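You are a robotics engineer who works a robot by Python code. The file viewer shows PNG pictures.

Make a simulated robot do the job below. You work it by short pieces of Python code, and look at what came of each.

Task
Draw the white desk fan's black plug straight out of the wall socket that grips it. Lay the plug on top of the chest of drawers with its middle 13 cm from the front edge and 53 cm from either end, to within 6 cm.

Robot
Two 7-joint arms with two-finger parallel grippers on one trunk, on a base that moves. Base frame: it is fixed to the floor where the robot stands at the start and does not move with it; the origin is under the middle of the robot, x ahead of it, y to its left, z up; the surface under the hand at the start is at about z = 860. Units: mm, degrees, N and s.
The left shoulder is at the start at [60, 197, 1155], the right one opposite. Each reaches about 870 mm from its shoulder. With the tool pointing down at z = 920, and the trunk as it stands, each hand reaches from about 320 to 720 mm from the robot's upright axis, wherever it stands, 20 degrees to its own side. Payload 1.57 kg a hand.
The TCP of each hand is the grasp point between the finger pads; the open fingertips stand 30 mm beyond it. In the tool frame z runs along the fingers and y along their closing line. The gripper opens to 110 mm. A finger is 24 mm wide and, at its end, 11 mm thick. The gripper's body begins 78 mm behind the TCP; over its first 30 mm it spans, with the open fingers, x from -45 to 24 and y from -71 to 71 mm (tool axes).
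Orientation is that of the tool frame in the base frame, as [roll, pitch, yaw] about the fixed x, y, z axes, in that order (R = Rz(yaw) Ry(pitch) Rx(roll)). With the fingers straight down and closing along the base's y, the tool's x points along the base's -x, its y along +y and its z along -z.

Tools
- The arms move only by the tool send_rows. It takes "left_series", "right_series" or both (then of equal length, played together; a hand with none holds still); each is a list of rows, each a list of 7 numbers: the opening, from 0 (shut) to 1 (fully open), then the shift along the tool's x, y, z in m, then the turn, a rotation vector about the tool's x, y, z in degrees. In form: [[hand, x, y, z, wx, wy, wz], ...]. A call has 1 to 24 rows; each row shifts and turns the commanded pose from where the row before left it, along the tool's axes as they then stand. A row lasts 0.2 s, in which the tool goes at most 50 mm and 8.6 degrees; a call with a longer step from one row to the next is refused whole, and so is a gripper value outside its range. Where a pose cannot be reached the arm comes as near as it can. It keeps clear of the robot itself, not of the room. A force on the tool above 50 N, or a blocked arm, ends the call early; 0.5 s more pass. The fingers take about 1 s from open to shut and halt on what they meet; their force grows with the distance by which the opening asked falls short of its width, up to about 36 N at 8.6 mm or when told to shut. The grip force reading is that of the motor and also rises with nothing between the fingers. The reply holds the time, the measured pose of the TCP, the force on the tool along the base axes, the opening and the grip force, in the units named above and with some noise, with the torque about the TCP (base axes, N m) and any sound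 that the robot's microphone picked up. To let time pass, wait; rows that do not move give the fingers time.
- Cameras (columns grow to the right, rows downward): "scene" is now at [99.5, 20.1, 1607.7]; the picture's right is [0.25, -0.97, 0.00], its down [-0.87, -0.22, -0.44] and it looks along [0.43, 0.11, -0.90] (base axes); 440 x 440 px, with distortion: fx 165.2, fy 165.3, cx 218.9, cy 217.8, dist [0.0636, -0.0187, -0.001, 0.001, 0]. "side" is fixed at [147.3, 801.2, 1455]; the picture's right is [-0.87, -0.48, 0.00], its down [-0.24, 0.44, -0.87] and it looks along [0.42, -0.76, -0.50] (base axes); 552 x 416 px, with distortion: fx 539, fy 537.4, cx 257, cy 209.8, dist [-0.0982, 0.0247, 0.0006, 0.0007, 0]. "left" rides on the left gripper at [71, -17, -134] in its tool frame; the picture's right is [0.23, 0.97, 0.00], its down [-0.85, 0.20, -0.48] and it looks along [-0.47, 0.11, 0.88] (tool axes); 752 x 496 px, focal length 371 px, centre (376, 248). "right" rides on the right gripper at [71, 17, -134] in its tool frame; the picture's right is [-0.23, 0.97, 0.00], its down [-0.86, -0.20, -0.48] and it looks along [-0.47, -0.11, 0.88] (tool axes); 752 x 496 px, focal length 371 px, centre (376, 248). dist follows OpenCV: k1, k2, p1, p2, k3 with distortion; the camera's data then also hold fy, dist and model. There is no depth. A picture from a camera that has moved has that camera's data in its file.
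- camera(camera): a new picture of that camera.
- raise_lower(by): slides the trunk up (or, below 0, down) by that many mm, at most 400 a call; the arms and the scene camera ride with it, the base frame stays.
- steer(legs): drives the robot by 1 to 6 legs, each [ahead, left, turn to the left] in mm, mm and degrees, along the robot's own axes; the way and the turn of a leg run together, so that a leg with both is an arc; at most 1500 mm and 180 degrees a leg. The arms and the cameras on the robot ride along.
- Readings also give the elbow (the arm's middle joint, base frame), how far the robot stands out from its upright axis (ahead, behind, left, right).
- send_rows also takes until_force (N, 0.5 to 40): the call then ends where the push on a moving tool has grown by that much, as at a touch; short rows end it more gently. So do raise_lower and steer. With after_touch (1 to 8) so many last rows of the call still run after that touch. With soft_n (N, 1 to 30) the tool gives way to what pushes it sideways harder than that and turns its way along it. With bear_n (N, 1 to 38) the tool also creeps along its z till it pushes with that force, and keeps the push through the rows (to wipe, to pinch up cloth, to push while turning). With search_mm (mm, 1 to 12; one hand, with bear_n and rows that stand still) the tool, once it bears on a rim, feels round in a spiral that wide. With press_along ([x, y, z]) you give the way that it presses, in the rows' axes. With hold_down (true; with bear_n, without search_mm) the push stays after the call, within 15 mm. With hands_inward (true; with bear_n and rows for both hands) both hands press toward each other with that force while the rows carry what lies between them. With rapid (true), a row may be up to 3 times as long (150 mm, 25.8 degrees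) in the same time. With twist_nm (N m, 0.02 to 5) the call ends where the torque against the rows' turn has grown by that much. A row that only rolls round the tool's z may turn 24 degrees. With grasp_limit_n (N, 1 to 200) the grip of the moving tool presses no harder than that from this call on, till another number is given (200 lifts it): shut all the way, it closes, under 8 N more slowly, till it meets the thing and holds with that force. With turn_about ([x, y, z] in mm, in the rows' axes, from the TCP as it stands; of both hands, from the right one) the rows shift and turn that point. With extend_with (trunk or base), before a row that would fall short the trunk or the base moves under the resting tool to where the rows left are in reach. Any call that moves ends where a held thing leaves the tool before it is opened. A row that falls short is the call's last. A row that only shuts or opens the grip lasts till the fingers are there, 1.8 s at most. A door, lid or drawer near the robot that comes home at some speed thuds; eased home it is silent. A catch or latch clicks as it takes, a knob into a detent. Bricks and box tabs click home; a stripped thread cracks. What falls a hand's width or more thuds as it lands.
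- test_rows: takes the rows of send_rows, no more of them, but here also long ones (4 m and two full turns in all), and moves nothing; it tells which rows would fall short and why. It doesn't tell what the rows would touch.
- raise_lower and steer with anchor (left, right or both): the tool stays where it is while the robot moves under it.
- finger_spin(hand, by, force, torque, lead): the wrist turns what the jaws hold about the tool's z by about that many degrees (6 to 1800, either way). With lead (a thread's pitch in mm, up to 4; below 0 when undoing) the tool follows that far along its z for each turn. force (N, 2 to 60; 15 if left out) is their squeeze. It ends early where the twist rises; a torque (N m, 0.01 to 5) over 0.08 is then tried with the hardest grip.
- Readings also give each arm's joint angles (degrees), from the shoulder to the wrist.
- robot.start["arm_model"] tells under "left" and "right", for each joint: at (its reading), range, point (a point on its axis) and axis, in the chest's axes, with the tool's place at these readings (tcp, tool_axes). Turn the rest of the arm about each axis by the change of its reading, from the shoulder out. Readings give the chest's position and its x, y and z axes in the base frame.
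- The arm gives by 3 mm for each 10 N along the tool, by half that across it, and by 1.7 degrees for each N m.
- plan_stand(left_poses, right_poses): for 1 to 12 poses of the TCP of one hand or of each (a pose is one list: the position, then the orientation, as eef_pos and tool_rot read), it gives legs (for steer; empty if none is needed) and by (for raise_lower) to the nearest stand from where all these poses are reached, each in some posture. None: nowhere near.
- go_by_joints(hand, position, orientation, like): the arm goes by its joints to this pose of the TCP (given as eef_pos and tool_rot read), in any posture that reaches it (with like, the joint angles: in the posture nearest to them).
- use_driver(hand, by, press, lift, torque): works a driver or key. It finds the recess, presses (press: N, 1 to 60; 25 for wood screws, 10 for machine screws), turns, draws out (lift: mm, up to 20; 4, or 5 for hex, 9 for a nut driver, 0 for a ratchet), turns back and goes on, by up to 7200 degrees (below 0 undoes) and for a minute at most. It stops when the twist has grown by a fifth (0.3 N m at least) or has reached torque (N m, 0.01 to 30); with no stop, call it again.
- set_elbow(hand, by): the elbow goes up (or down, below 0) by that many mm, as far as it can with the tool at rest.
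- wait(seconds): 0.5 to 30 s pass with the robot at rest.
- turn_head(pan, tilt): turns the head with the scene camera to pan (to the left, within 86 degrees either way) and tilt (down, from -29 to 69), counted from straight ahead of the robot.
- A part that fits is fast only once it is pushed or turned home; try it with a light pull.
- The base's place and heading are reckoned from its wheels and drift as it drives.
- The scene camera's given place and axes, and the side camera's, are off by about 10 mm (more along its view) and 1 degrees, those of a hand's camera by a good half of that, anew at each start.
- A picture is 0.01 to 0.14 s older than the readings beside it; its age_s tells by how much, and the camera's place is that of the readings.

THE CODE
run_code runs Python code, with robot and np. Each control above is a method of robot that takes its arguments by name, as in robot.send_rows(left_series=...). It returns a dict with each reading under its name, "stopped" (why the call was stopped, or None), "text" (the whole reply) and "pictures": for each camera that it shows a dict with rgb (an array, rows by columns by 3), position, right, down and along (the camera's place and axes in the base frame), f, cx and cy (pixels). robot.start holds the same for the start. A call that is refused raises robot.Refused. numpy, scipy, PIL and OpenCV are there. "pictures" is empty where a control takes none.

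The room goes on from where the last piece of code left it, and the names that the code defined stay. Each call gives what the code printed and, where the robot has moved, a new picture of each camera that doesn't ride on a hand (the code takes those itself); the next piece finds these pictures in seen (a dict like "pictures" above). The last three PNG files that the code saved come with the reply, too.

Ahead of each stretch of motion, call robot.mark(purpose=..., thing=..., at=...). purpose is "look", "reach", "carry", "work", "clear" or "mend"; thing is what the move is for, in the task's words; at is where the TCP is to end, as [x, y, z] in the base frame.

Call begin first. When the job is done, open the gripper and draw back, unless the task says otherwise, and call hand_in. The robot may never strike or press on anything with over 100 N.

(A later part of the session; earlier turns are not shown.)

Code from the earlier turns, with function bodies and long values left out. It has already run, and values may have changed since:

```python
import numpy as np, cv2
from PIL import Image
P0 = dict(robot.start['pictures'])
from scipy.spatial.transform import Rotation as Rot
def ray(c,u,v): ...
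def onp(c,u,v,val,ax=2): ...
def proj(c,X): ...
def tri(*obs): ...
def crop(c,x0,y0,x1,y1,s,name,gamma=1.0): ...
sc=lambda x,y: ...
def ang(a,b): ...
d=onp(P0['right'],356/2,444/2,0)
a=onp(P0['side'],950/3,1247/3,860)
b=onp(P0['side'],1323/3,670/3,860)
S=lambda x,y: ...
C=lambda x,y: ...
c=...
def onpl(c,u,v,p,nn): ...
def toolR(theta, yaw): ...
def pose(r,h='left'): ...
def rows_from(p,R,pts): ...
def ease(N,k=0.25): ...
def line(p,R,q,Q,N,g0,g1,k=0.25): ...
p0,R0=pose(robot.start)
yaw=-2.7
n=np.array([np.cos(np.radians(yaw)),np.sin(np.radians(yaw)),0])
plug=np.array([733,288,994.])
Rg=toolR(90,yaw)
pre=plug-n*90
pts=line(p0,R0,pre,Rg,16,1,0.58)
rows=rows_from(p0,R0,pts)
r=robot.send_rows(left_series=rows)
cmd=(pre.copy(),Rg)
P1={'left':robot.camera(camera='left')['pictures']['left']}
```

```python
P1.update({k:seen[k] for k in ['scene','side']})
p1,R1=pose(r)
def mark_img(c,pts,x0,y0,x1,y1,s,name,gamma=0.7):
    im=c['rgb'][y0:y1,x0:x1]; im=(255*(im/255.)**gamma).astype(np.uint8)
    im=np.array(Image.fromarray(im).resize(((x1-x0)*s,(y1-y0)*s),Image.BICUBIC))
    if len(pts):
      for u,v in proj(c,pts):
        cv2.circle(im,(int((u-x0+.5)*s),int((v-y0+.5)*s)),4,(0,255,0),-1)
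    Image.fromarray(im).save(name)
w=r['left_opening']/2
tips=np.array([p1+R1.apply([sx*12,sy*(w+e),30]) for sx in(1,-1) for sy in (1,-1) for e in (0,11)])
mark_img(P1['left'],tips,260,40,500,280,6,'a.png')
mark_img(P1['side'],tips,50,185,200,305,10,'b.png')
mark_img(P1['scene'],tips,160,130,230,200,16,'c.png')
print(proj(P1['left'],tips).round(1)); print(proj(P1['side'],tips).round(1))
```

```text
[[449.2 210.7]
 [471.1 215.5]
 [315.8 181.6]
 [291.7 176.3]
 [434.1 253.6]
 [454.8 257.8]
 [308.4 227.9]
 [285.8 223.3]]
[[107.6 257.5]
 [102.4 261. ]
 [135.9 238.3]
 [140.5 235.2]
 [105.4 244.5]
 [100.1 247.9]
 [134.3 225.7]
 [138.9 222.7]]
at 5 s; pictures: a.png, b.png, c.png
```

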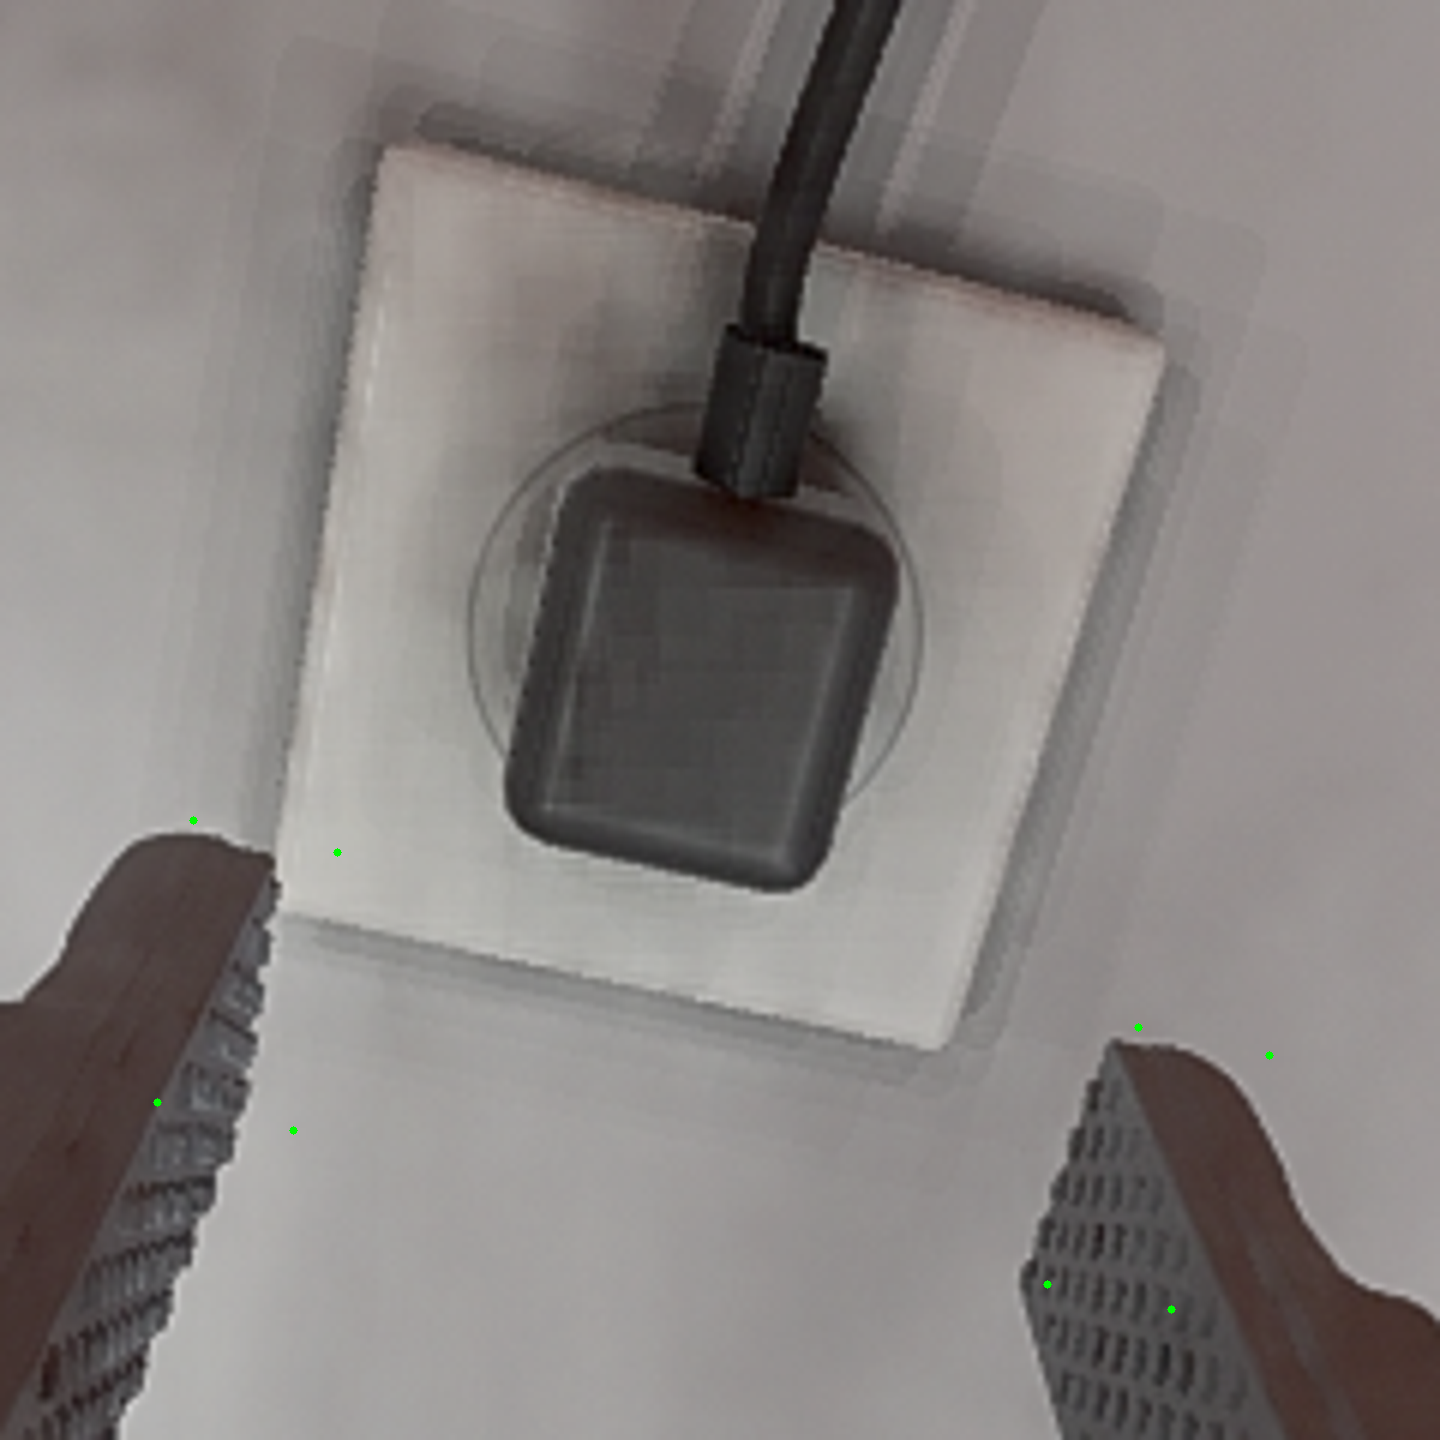

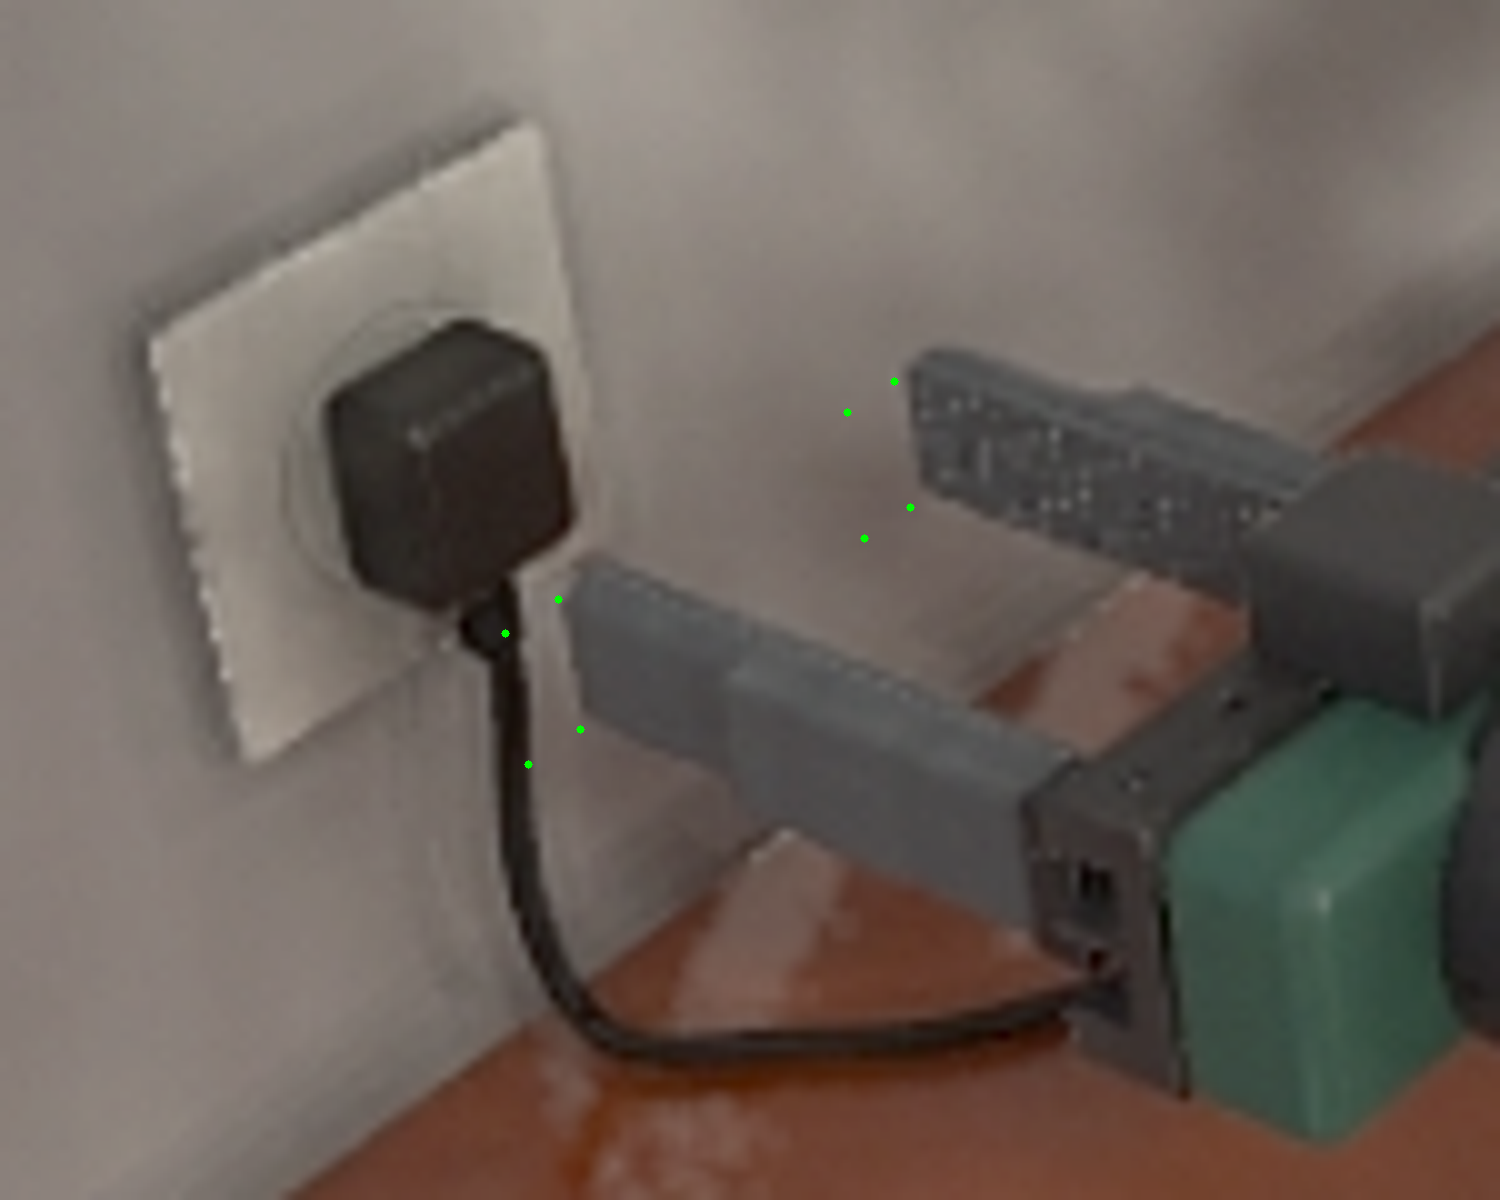

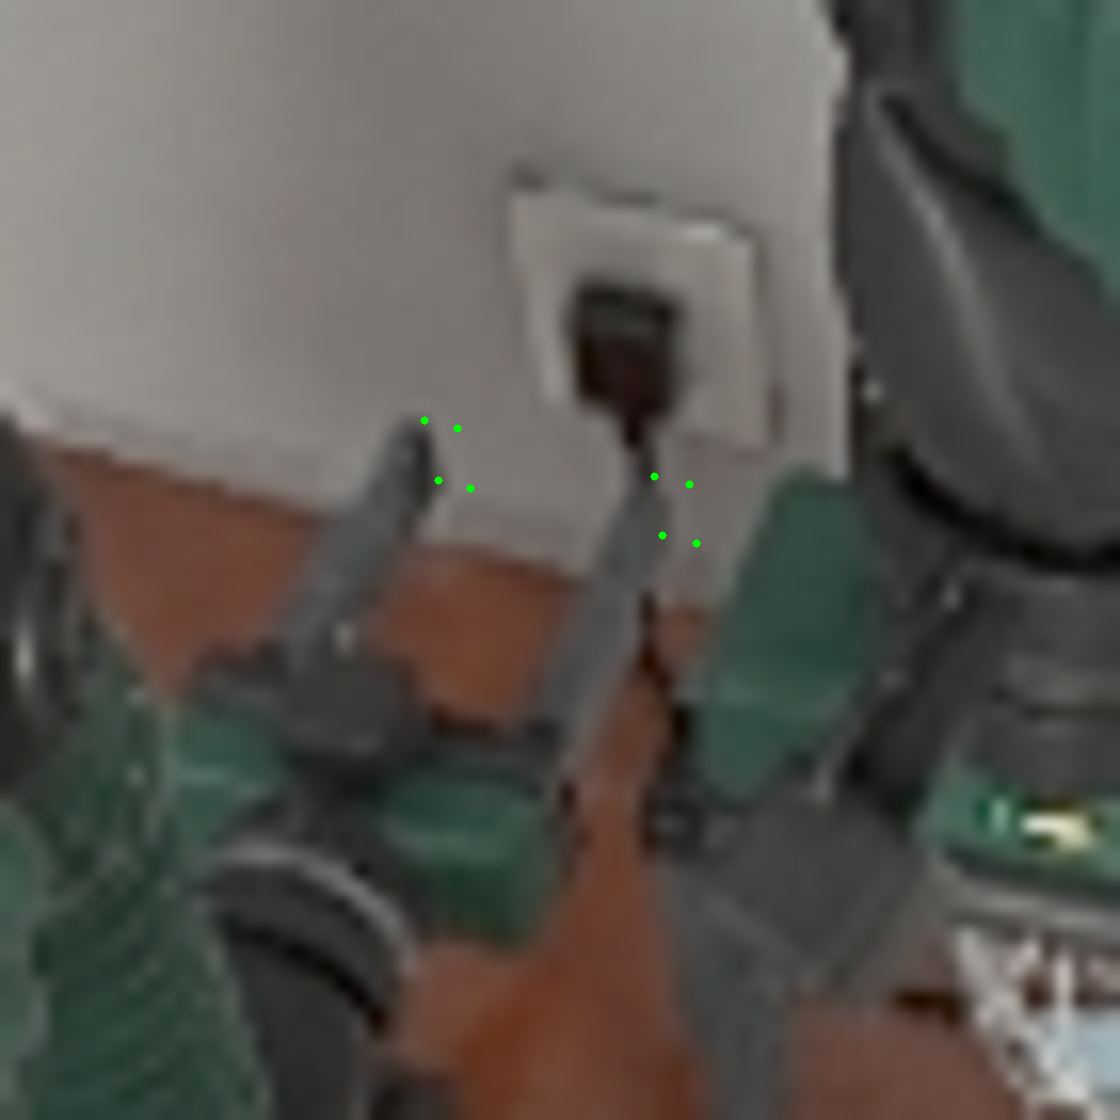

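```python
from scipy.optimize import least_squares
L6=lambda x,y:(260+x/6-0.5,40+y/6-0.5)
S10=lambda x,y:(50+x/10-0.5,185+y/10-0.5)
C16=lambda x,y:(160+x/16-0.5,130+y/16-0.5)
def adj(c,d):
    # d: shift (camera axes), rotation (camera axes, deg)
    M=np.stack([c['right'],c['down'],c['along']],1); M=Rot.from_matrix(M).as_matrix()
    M2=M@Rot.from_rotvec(np.radians(d[3:6])).as_matrix()
    o=dict(c);o['position']=np.array(c['position'])+M@d[:3];o['right'],o['down'],o['along']=M2.T;return o
T=lambda x,y,z:p1+R1.apply([x,y,z])
def model(x):
    dl,ds,dc,dr=x[0:6],x[6:12],x[12:18],x[18:24]
    c=x[24:27];yw=np.radians(x[27]);hw,hh=x[28:30]
    nn=np.array([np.cos(yw),np.sin(yw),0]);tt=np.array([-nn[1],nn[0],0]);z=np.array([0,0,1.])
    f=x[30:33];Lh,D=x[33:35]
    return dl,ds,dc,dr,c,nn,tt,z,hw,hh,f,Lh,D
def res(x,verbose=False):
    dl,ds,dc,dr,c,nn,tt,z,hw,hh,f,Lh,D=model(x)
    Lc=adj(P1['left'],dl);Sc=adj(P1['side'],ds);Cc=adj(P1['scene'],dc);L0=adj(P0['left'],dl);Rr=adj(P0['right'],dr);C0=adj(P0['scene'],dc)
    TL,TR,BL,BR=c+tt*hw+z*hh,c-tt*hw+z*hh,c+tt*hw-z*hh,c-tt*hw-z*hh
    FL,FR,KL,KR=f+tt*Lh,f-tt*Lh,f+tt*Lh+nn*D,f-tt*Lh+nn*D
    ob=[(Lc,BR,L6(383,150),.7),(Lc,BL,L6(1167,347),.7),(Lc,TL,L6(947,1054),.7),(Lc,TR,L6(270,910),.7),
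        (Lc,T(11.5,-w,29.5),L6(275,855),1.5),(Lc,T(11.5,w,29.5),L6(1113,1040),1.5),(Lc,T(-11.5,w,29.5),L6(1022,1278),1.5),
        (Sc,TL,S10(150,345),.6),(Sc,TR,S10(537,122),.6),(Sc,BL,S10(252,767),.6),(Sc,BR,S10(612,530),1.2),
        (Sc,T(-11.5,-w,29.5),S10(905,370),.8),(Sc,T(11.5,-w,29.5),S10(922,488),.8),(Sc,T(-11.5,w,29.5),S10(598,552),1.2),(Sc,T(11,w+8,28),S10(585,703),1.2),
        (Cc,TL,C16(510,190),.6),(Cc,TR,C16(755,238),.6),(Cc,BL,C16(548,402),.6),(Cc,BR,C16(765,450),.6),
        (Cc,T(-11.5,w+4,29),C16(412,420),.6),(Cc,T(-11.5,-w-4,29),C16(643,470),.8),
        (L0,FL,(1326/2-.5,309/2-.5),1.),(Rr,FR,(238/2-.5,185/2-.5),1.),(Sc,FR,(1323/3-.5,670/3-.5),1.),(Sc,KR,(778/3-.5,524/3-.5),1.),
        (C0,FR,sc(1197,1054),.7),(C0,KL,sc(412,433),.7)]
    out=[]
    for cam,X,uv,s in ob:
        e=(proj(cam,X)[0]-uv); out+=list(e/s)
        if verbose: print(e.round(1),end=' ')
    def ln(cam,A,B,uv,s):
        o,rr=ray(cam,*uv);m=np.cross(A-o,B-o);m/=np.linalg.norm(m);return cam['f']*(m@rr)/s
    e=[ln(L0,FL,FR,(380/2,0),1.5),ln(L0,FL,KL,(1146/2-.5,584/2-.5),1.),ln(Rr,FL,FR,(540,0),1.5),ln(Rr,FR,KR,(394/2-.5,514/2-.5),1.),
       ln(Sc,KL,KR,(0,1085/3-.5),1.),ln(Sc,FL,FR,(950/3,1247/3-.5),1.5),ln(C0,KL,KR,sc(790,535),.7),ln(C0,FL,FR,sc(400,805),.7)]
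    if verbose: print(np.round(e,1))
    out+=e
    for d,sp,sr in((dl,3.5,.45),(dr,3.5,.45),(ds,8,.7),(dc,8,.7)): out+=list(d[:3]/sp)+list(d[3:]/sr)
    out+=[(f[2]-860)/8,(Lh-530)/4,(hw-hh)/0.7]
    return np.array(out)
x0=np.r_[np.zeros(24),745,287,985,-2.7,40,40,311,304,860,530,450]
sol=least_squares(res,x0);X=sol.x;res(X,True)
cov=np.linalg.inv(sol.jac.T@sol.jac);sd=np.sqrt(np.diag(cov))
print(X[:24].reshape(4,6).round(2));print(X[24:].round(1));print(sd[24:].round(1))
dl,ds,dc,dr,pc,nn,tt,zz,hw,hh,fm,Lh,D=model(X)
Lc=adj(P1['left'],dl);Sc=adj(P1['side'],ds)
print('plate in tool',R1.inv().apply(pc-p1))
for dep in (20,24,28):
    print(dep,[ (np.array([(onpl(Lc,*L6(*q),pc-nn*dep,nn)-pc)@tt,(onpl(Lc,*L6(*q),pc-nn*dep,nn)-pc)[2]])).round(1) for q in [(528,680),(868,700),(660,870),(735,520),(773,340)]])
    print('   side',[ (np.array([(onpl(Sc,*S10(*q),pc-nn*dep,nn)-pc)@tt,(onpl(Sc,*S10(*q),pc-nn*dep,nn)-pc)[2]])).round(1) for q in [(420,435),(545,355),(440,610),(575,525)]])
print('relief',tri((Lc,*L6(773,338)),(Sc,*S10(495,650))))
```

```text
[ 0.1 -0.3] [-0.1  0.1] [ 0.1 -0.1] [0.  0.1] [2.  0.4] [-1.6 -0.8] [-0.9  1.3] [ 0.4 -0.4] [0.  0.1] [-0.2 -0.2] [-0.2  0.2] [-0.9 -0.1] [-0.9  0.2] [1.  0.6] [1.5 0.5] [-0.4 -0.3] [-0.2  0.5] [-0.6 -0.5] [0.  0.1] [0.5 0.5] [-0.1  0.8] [ 0.2 -0.1] [-0.3 -0.2] [-0.3  0.3] [ 0.1 -0.2] [0.5 0. ] [ 0.1 -0.2] [ 0.1  0.1  0.8  0.5 -0.4 -0.6  0.6  0.7]
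[[ 1.64  0.31  3.07  0.2   0.5   0.11]
 [ 2.14  4.06  2.59 -0.34 -0.63  0.5 ]
 [ 4.08  1.68  0.06  0.17  0.39 -0.41]
 [ 0.84  0.94  0.98 -0.03 -0.09  0.38]]
[760.  286.1 981.1  -3.   41.2  40.9 310.2 307.5 856.5 524.7 449.5]
[1.2 0.6 0.6 0.2 0.4 0.4 1.7 2.5 3.  2.9 3.4]
plate in tool [ 13.77022129  -0.60918685 117.37980357]
20 [array([-17. ,   2.7]), array([17.4, -3.1]), array([ 0.6, 19.4]), array([ -0.1, -17.4]), array([ -0.4, -34.3])]
   side [array([ 9.8, 13. ]), array([-18. ,  13.7]), array([ 12.7, -19.4]), array([-17.8, -19.7])]
24 [array([-17. ,   1.6]), array([16.8, -4. ]), array([ 0.3, 18.1]), array([ -0.4, -18.1]), array([ -0.7, -34.7])]
   side [array([12.8, 16. ]), array([-14.8,  16.6]), array([ 15.7, -16.3]), array([-14.6, -16.6])]
28 [array([-17. ,   0.6]), array([16.2, -4.9]), array([-0.1, 16.8]), array([ -0.7, -18.8]), array([ -1. , -35.1])]
   side [array([15.9, 18.9]), array([-11.6,  19.6]), array([ 18.8, -13.1]), array([-11.4, -13.4])]
relief (array([743.2, 287.3, 946.3]), [0.9, 0.9])
at 5 s; pictures: none, as the robot has not moved
```

```python
yaw=-2.9
n=np.array([np.cos(np.radians(yaw)),np.sin(np.radians(yaw)),0]); t=np.array([-n[1],n[0],0])
Rg=toolR(90,yaw)
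grasp=pc-n*34
pa,Ra=cmd
mid=grasp-n*40
def bez(a,b,c,s): return (1-s)**2*a+2*s*(1-s)*b+s*s*c
N=7
pts=[(bez(pa,mid,grasp,s),Rg,0.58-0.1*s) for s in ease(N,0.35)]
rowsA=rows_from(pa,Ra,pts)
print(np.round(rowsA,4))
print(robot.test_rows(left_series=rowsA)['text'])
pull=[[0,0,0,-0.006,0,0,0]]*12
print(robot.test_rows(left_series=rowsA+pull)['text'])
```

```text
[[ 5.756e-01  1.100e-03 -0.000e+00  3.800e-03  2.000e-01  0.000e+00
   0.000e+00]
 [ 5.624e-01  3.000e-03 -1.000e-04  1.130e-02  0.000e+00  0.000e+00
   0.000e+00]
 [ 5.408e-01  4.000e-03 -1.000e-04  1.820e-02  0.000e+00  0.000e+00
   0.000e+00]
 [ 5.192e-01  2.800e-03 -0.000e+00  1.790e-02  0.000e+00  0.000e+00
   0.000e+00]
 [ 4.976e-01  1.600e-03 -0.000e+00  1.770e-02  0.000e+00  0.000e+00
   0.000e+00]
 [ 4.844e-01  4.000e-04 -0.000e+00  1.070e-02  0.000e+00  0.000e+00
   0.000e+00]
 [ 4.800e-01  0.000e+00 -0.000e+00  3.500e-03  0.000e+00  0.000e+00
   0.000e+00]]
every row is in reach
every row is in reach
at 5 s; pictures: scene, side
```

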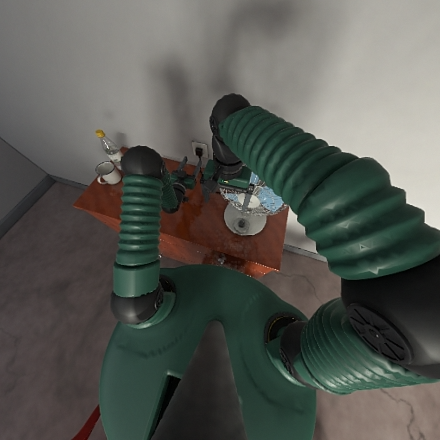

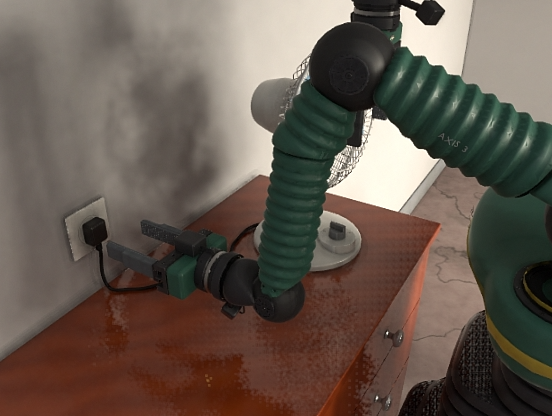

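```python
robot.mark(purpose='reach',thing="the fan's black plug",at=grasp.round().tolist())
r=robot.send_rows(left_series=rowsA); print(r['text'])
cmd=(grasp.copy(),Rg)
P2={'left':robot.camera(camera='left')['pictures']['left'],'side':robot.camera(camera='side')['pictures']['side']}
p2,R2=pose(r); print('grasp',grasp,'err',R2.inv().apply(grasp-p2),np.degrees((R2.inv()*Rg).as_rotvec()))
w2=r['left_opening']/2
pts3=np.array([pc+t*a*hw+zz*b*hh for a in(1,-1) for b in(1,-1)]+[p2+R2.apply([sx*11.5,sy*w2,29.5]) for sx in(1,-1) for sy in (1,-1)])
mark_img(adj(P2['left'],dl),pts3,220,70,540,370,4,'a.png')
mark_img(adj(P2['side'],ds),pts3,50,185,200,305,10,'b.png')
```

```text
t: 6.4
left_eef_pos: [725.3, 286.2, 982.2]
left_tool_rot: [-51.6, 89.9, -54.2]
left_force: [-0.4, 0.1, -0.7]
left_wrist_torque: [0.03, 0.03, -0.01]
left_opening: 53.5
left_grip_force: 0.1
left_joint angles: [10.6, 63.4, -3.4, 97.0, 164.5, 72.1, -171.8]
left_elbow: [347.2, 252.7, 1261.2]
right_eef_pos: [376.5, 61.3, 1175.2]
right_tool_rot: [-179.8, -0.1, 180.0]
right_force: [0.5, -0.8, 0.2]
right_wrist_torque: [0.01, 0.0, 0.0]
right_opening: 109.6
right_grip_force: 0.0
right_joint angles: [-33.6, 11.4, 6.7, 91.3, -1.4, 77.4, 40.4]
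right_elbow: [136.9, -138.3, 1454.5]
left joints allow a turn about the tool's z of: [0.0, -360.0]
trunk travel left (down, up): [-650.0, 340.0]
robot x, y, heading: [-6.6, -1.2, 0.0]
stands out: [756.0, 290.0, 348.0, 289.0]
chest position: [2.7, 1.5, 1154.3]
chest axes: [[1.0, 0.0, -0.0023], [0.0, 1.0, -0.0012], [0.0023, 0.0012, 1.0]]
head pan, tilt: [14.5, 63.6]
grasp [726.09097509 287.80459362 981.05984363] err [1.13869075 1.64038131 0.71613641] [0.29999992 0.06231981 0.07820655]
at 6 s; pictures: scene, side, a.png, b.png
```

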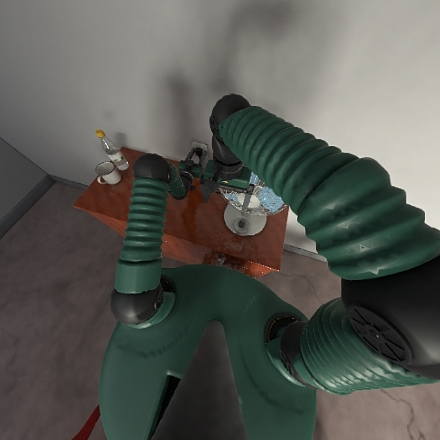

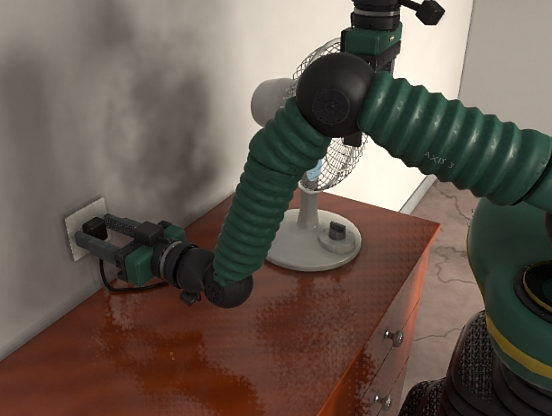

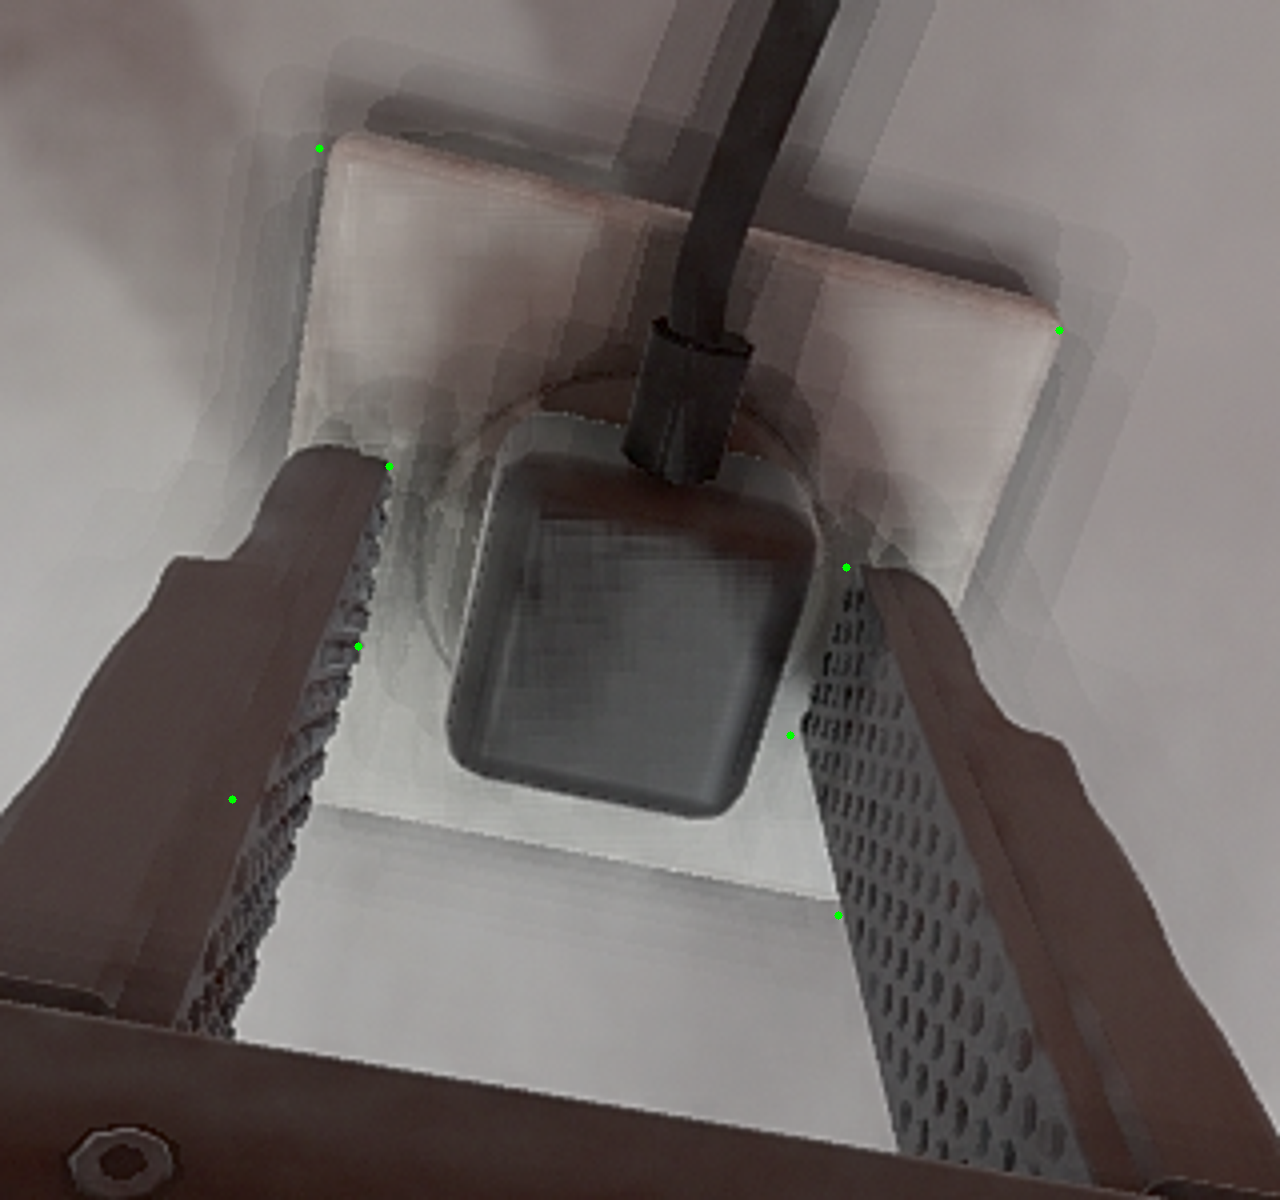

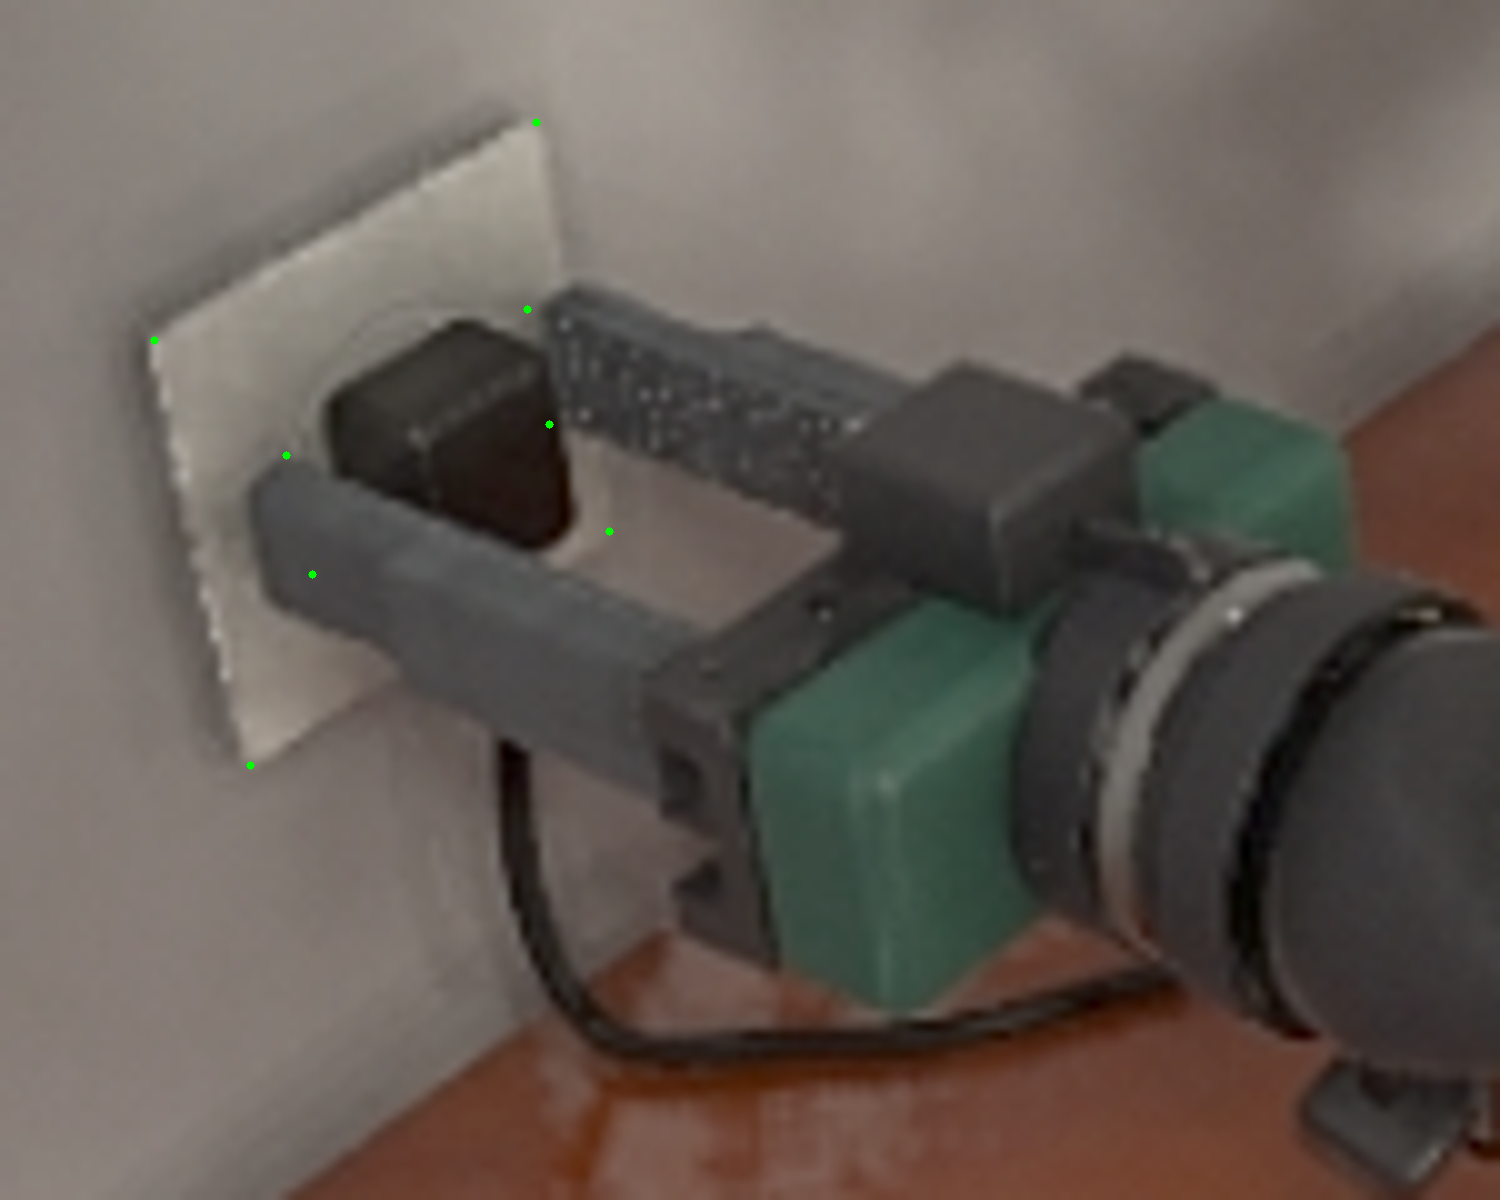

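```python
robot.mark(purpose='reach',thing="the fan's black plug",at=grasp.round().tolist())
rows=[[0.40,0.0005,0.0017,0.001,0,0,0],[0,0,0,0,0,0,0],[0,0,0,0,0,0,0],[0,0,0,0,0,0,0]]
r=robot.send_rows(left_series=rows); print(r['text'])
def adv(cmd,rows):
    p,R=cmd
    for w_ in rows:
        p=p+R.apply(np.array(w_[1:4])*1000);R=R*Rot.from_rotvec(np.radians(w_[4:7]))
    return p,R
cmd=adv(cmd,rows)
P3={'left':robot.camera(camera='left')['pictures']['left'],'side':robot.camera(camera='side')['pictures']['side']}
mark_img(P3['left'],[],220,70,540,370,4,'a.png')
mark_img(P3['side'],[],50,185,200,305,8,'b.png')
```

```text
t: 7.5
left_eef_pos: [725.9, 287.8, 982.8]
left_tool_rot: [164.6, 89.8, 161.8]
left_force: [-0.6, 0.2, 0.1]
left_mean force: [-0.65, 0.38, 0.15]
left_wrist_torque: [-0.08, -0.02, 0.09]
left_opening: 34.8
left_grip_force: 36.0
left_joint angles: [10.7, 63.4, -3.7, 96.7, 163.9, 71.6, -171.5]
left_elbow: [347.5, 250.7, 1265.3]
right_eef_pos: [376.5, 61.5, 1175.2]
right_tool_rot: [-179.8, -0.1, 180.0]
right_force: [0.1, -0.5, 0.1]
right_mean force: [0.27, -0.07, 0.21]
right_wrist_torque: [0.02, 0.0, 0.01]
right_opening: 109.6
right_grip_force: 0.1
right_joint angles: [-33.5, 11.4, 6.7, 91.3, -1.4, 77.4, 40.4]
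right_elbow: [136.9, -138.3, 1454.5]
left joints allow a turn about the tool's z of: [0.0, -360.0]
trunk travel left (down, up): [-650.0, 340.0]
robot x, y, heading: [-6.6, -1.2, 0.0]
stands out: [757.0, 290.0, 351.0, 289.0]
chest position: [2.6, 1.7, 1154.3]
chest axes: [[1.0, 0.0, -0.0022], [0.0, 1.0, -0.0013], [0.0022, 0.0013, 1.0]]
head pan, tilt: [14.5, 63.6]
at 8 s; pictures: scene, side, a.png, b.png
```

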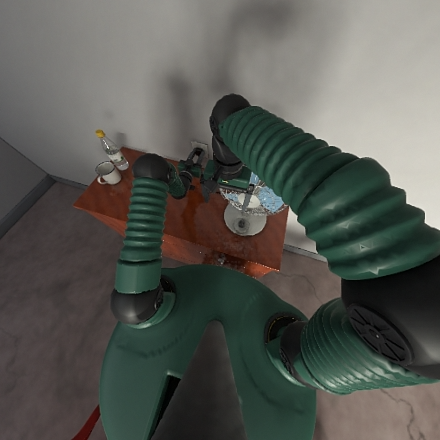

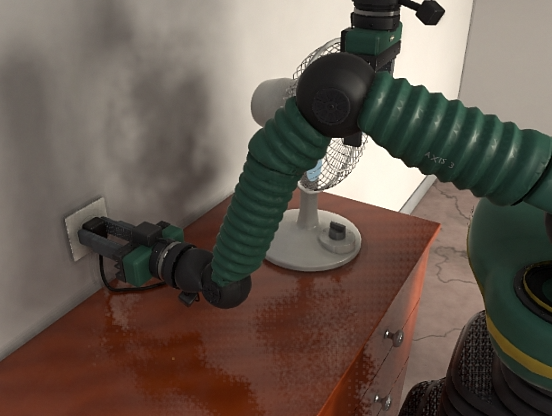

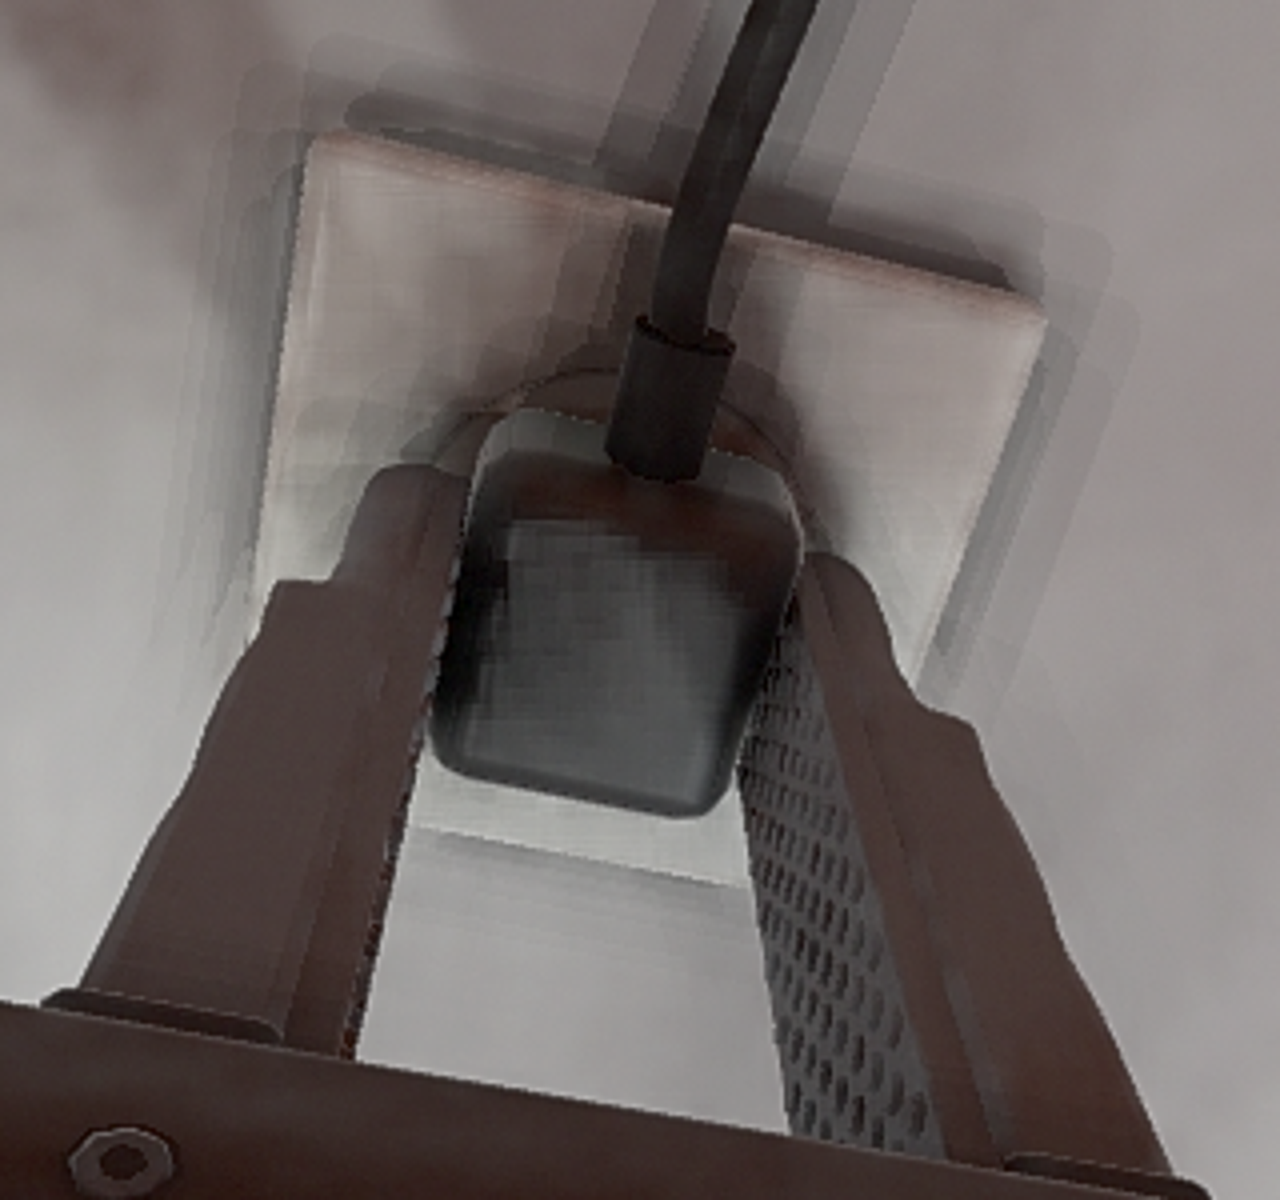

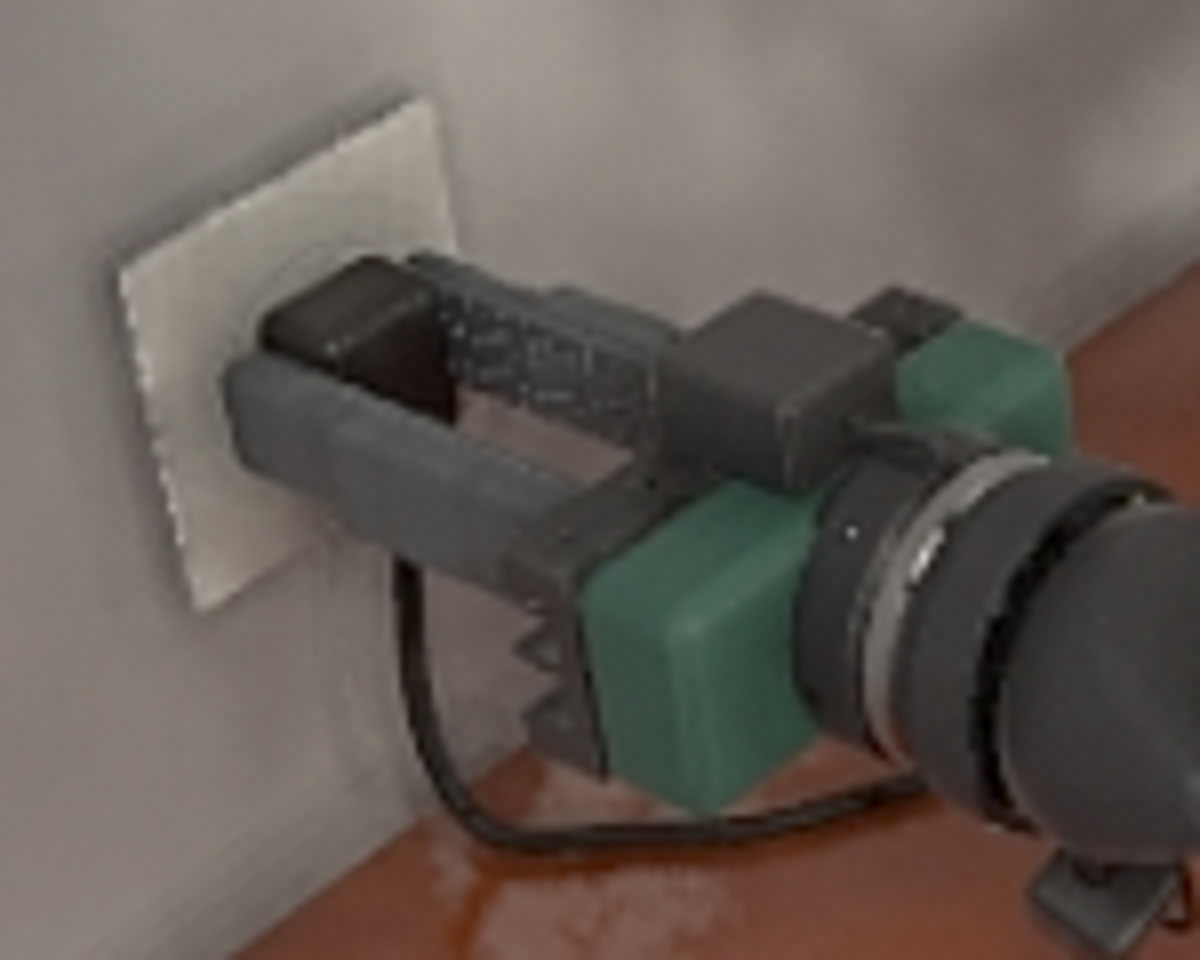

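```python
steps=[1.5,2.5,3,3,3,3,3,3,3,4,5,6,7,7,6,3]
rows=[[0,0,0,-s/1000,0,0,0] for s in steps]
end=adv(cmd,rows)
robot.mark(purpose='work',thing="the fan's black plug, out of the wall socket",at=end[0].round().tolist())
r=robot.send_rows(left_series=rows); print(r['text'])
if r['stopped'] is None: cmd=end
P4={'left':robot.camera(camera='left')['pictures']['left'],'side':robot.camera(camera='side')['pictures']['side']}
mark_img(P4['left'],[],220,30,540,370,4,'a.png')
mark_img(P4['side'],[],50,185,270,335,7,'b.png')
```

```text
t: 11.2
left_eef_pos: [663.7, 292.6, 981.6]
left_tool_rot: [30.1, 89.7, 27.1]
left_force: [-0.7, -0.2, 0.6]
left_wrist_torque: [0.0, -0.02, -0.03]
left_opening: 34.8
left_grip_force: 36.0
left_joint angles: [11.9, 59.9, -5.1, 110.5, 162.5, 82.4, -173.1]
left_elbow: [340.1, 258.1, 1282.6]
right_eef_pos: [376.7, 61.4, 1175.1]
right_tool_rot: [-179.8, -0.1, 180.0]
right_force: [0.4, 0.1, 0.8]
right_wrist_torque: [0.01, -0.02, -0.01]
right_opening: 109.6
right_grip_force: 0.1
right_joint angles: [-33.5, 11.4, 6.7, 91.3, -1.4, 77.4, 40.4]
right_elbow: [137.1, -143.7, 1455.3]
left joints allow a turn about the tool's z of: [0.0, -360.0]
trunk travel left (down, up): [-650.0, 340.0]
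robot x, y, heading: [-6.6, -1.2, 0.0]
stands out: [695.0, 290.0, 355.0, 289.0]
chest position: [2.7, 1.7, 1154.3]
chest axes: [[1.0, 0.0, -0.0023], [0.0, 1.0, -0.0013], [0.0023, 0.0013, 1.0]]
head pan, tilt: [14.5, 63.6]
heard: pop
at 11 s; pictures: scene, side, a.png, b.png
```

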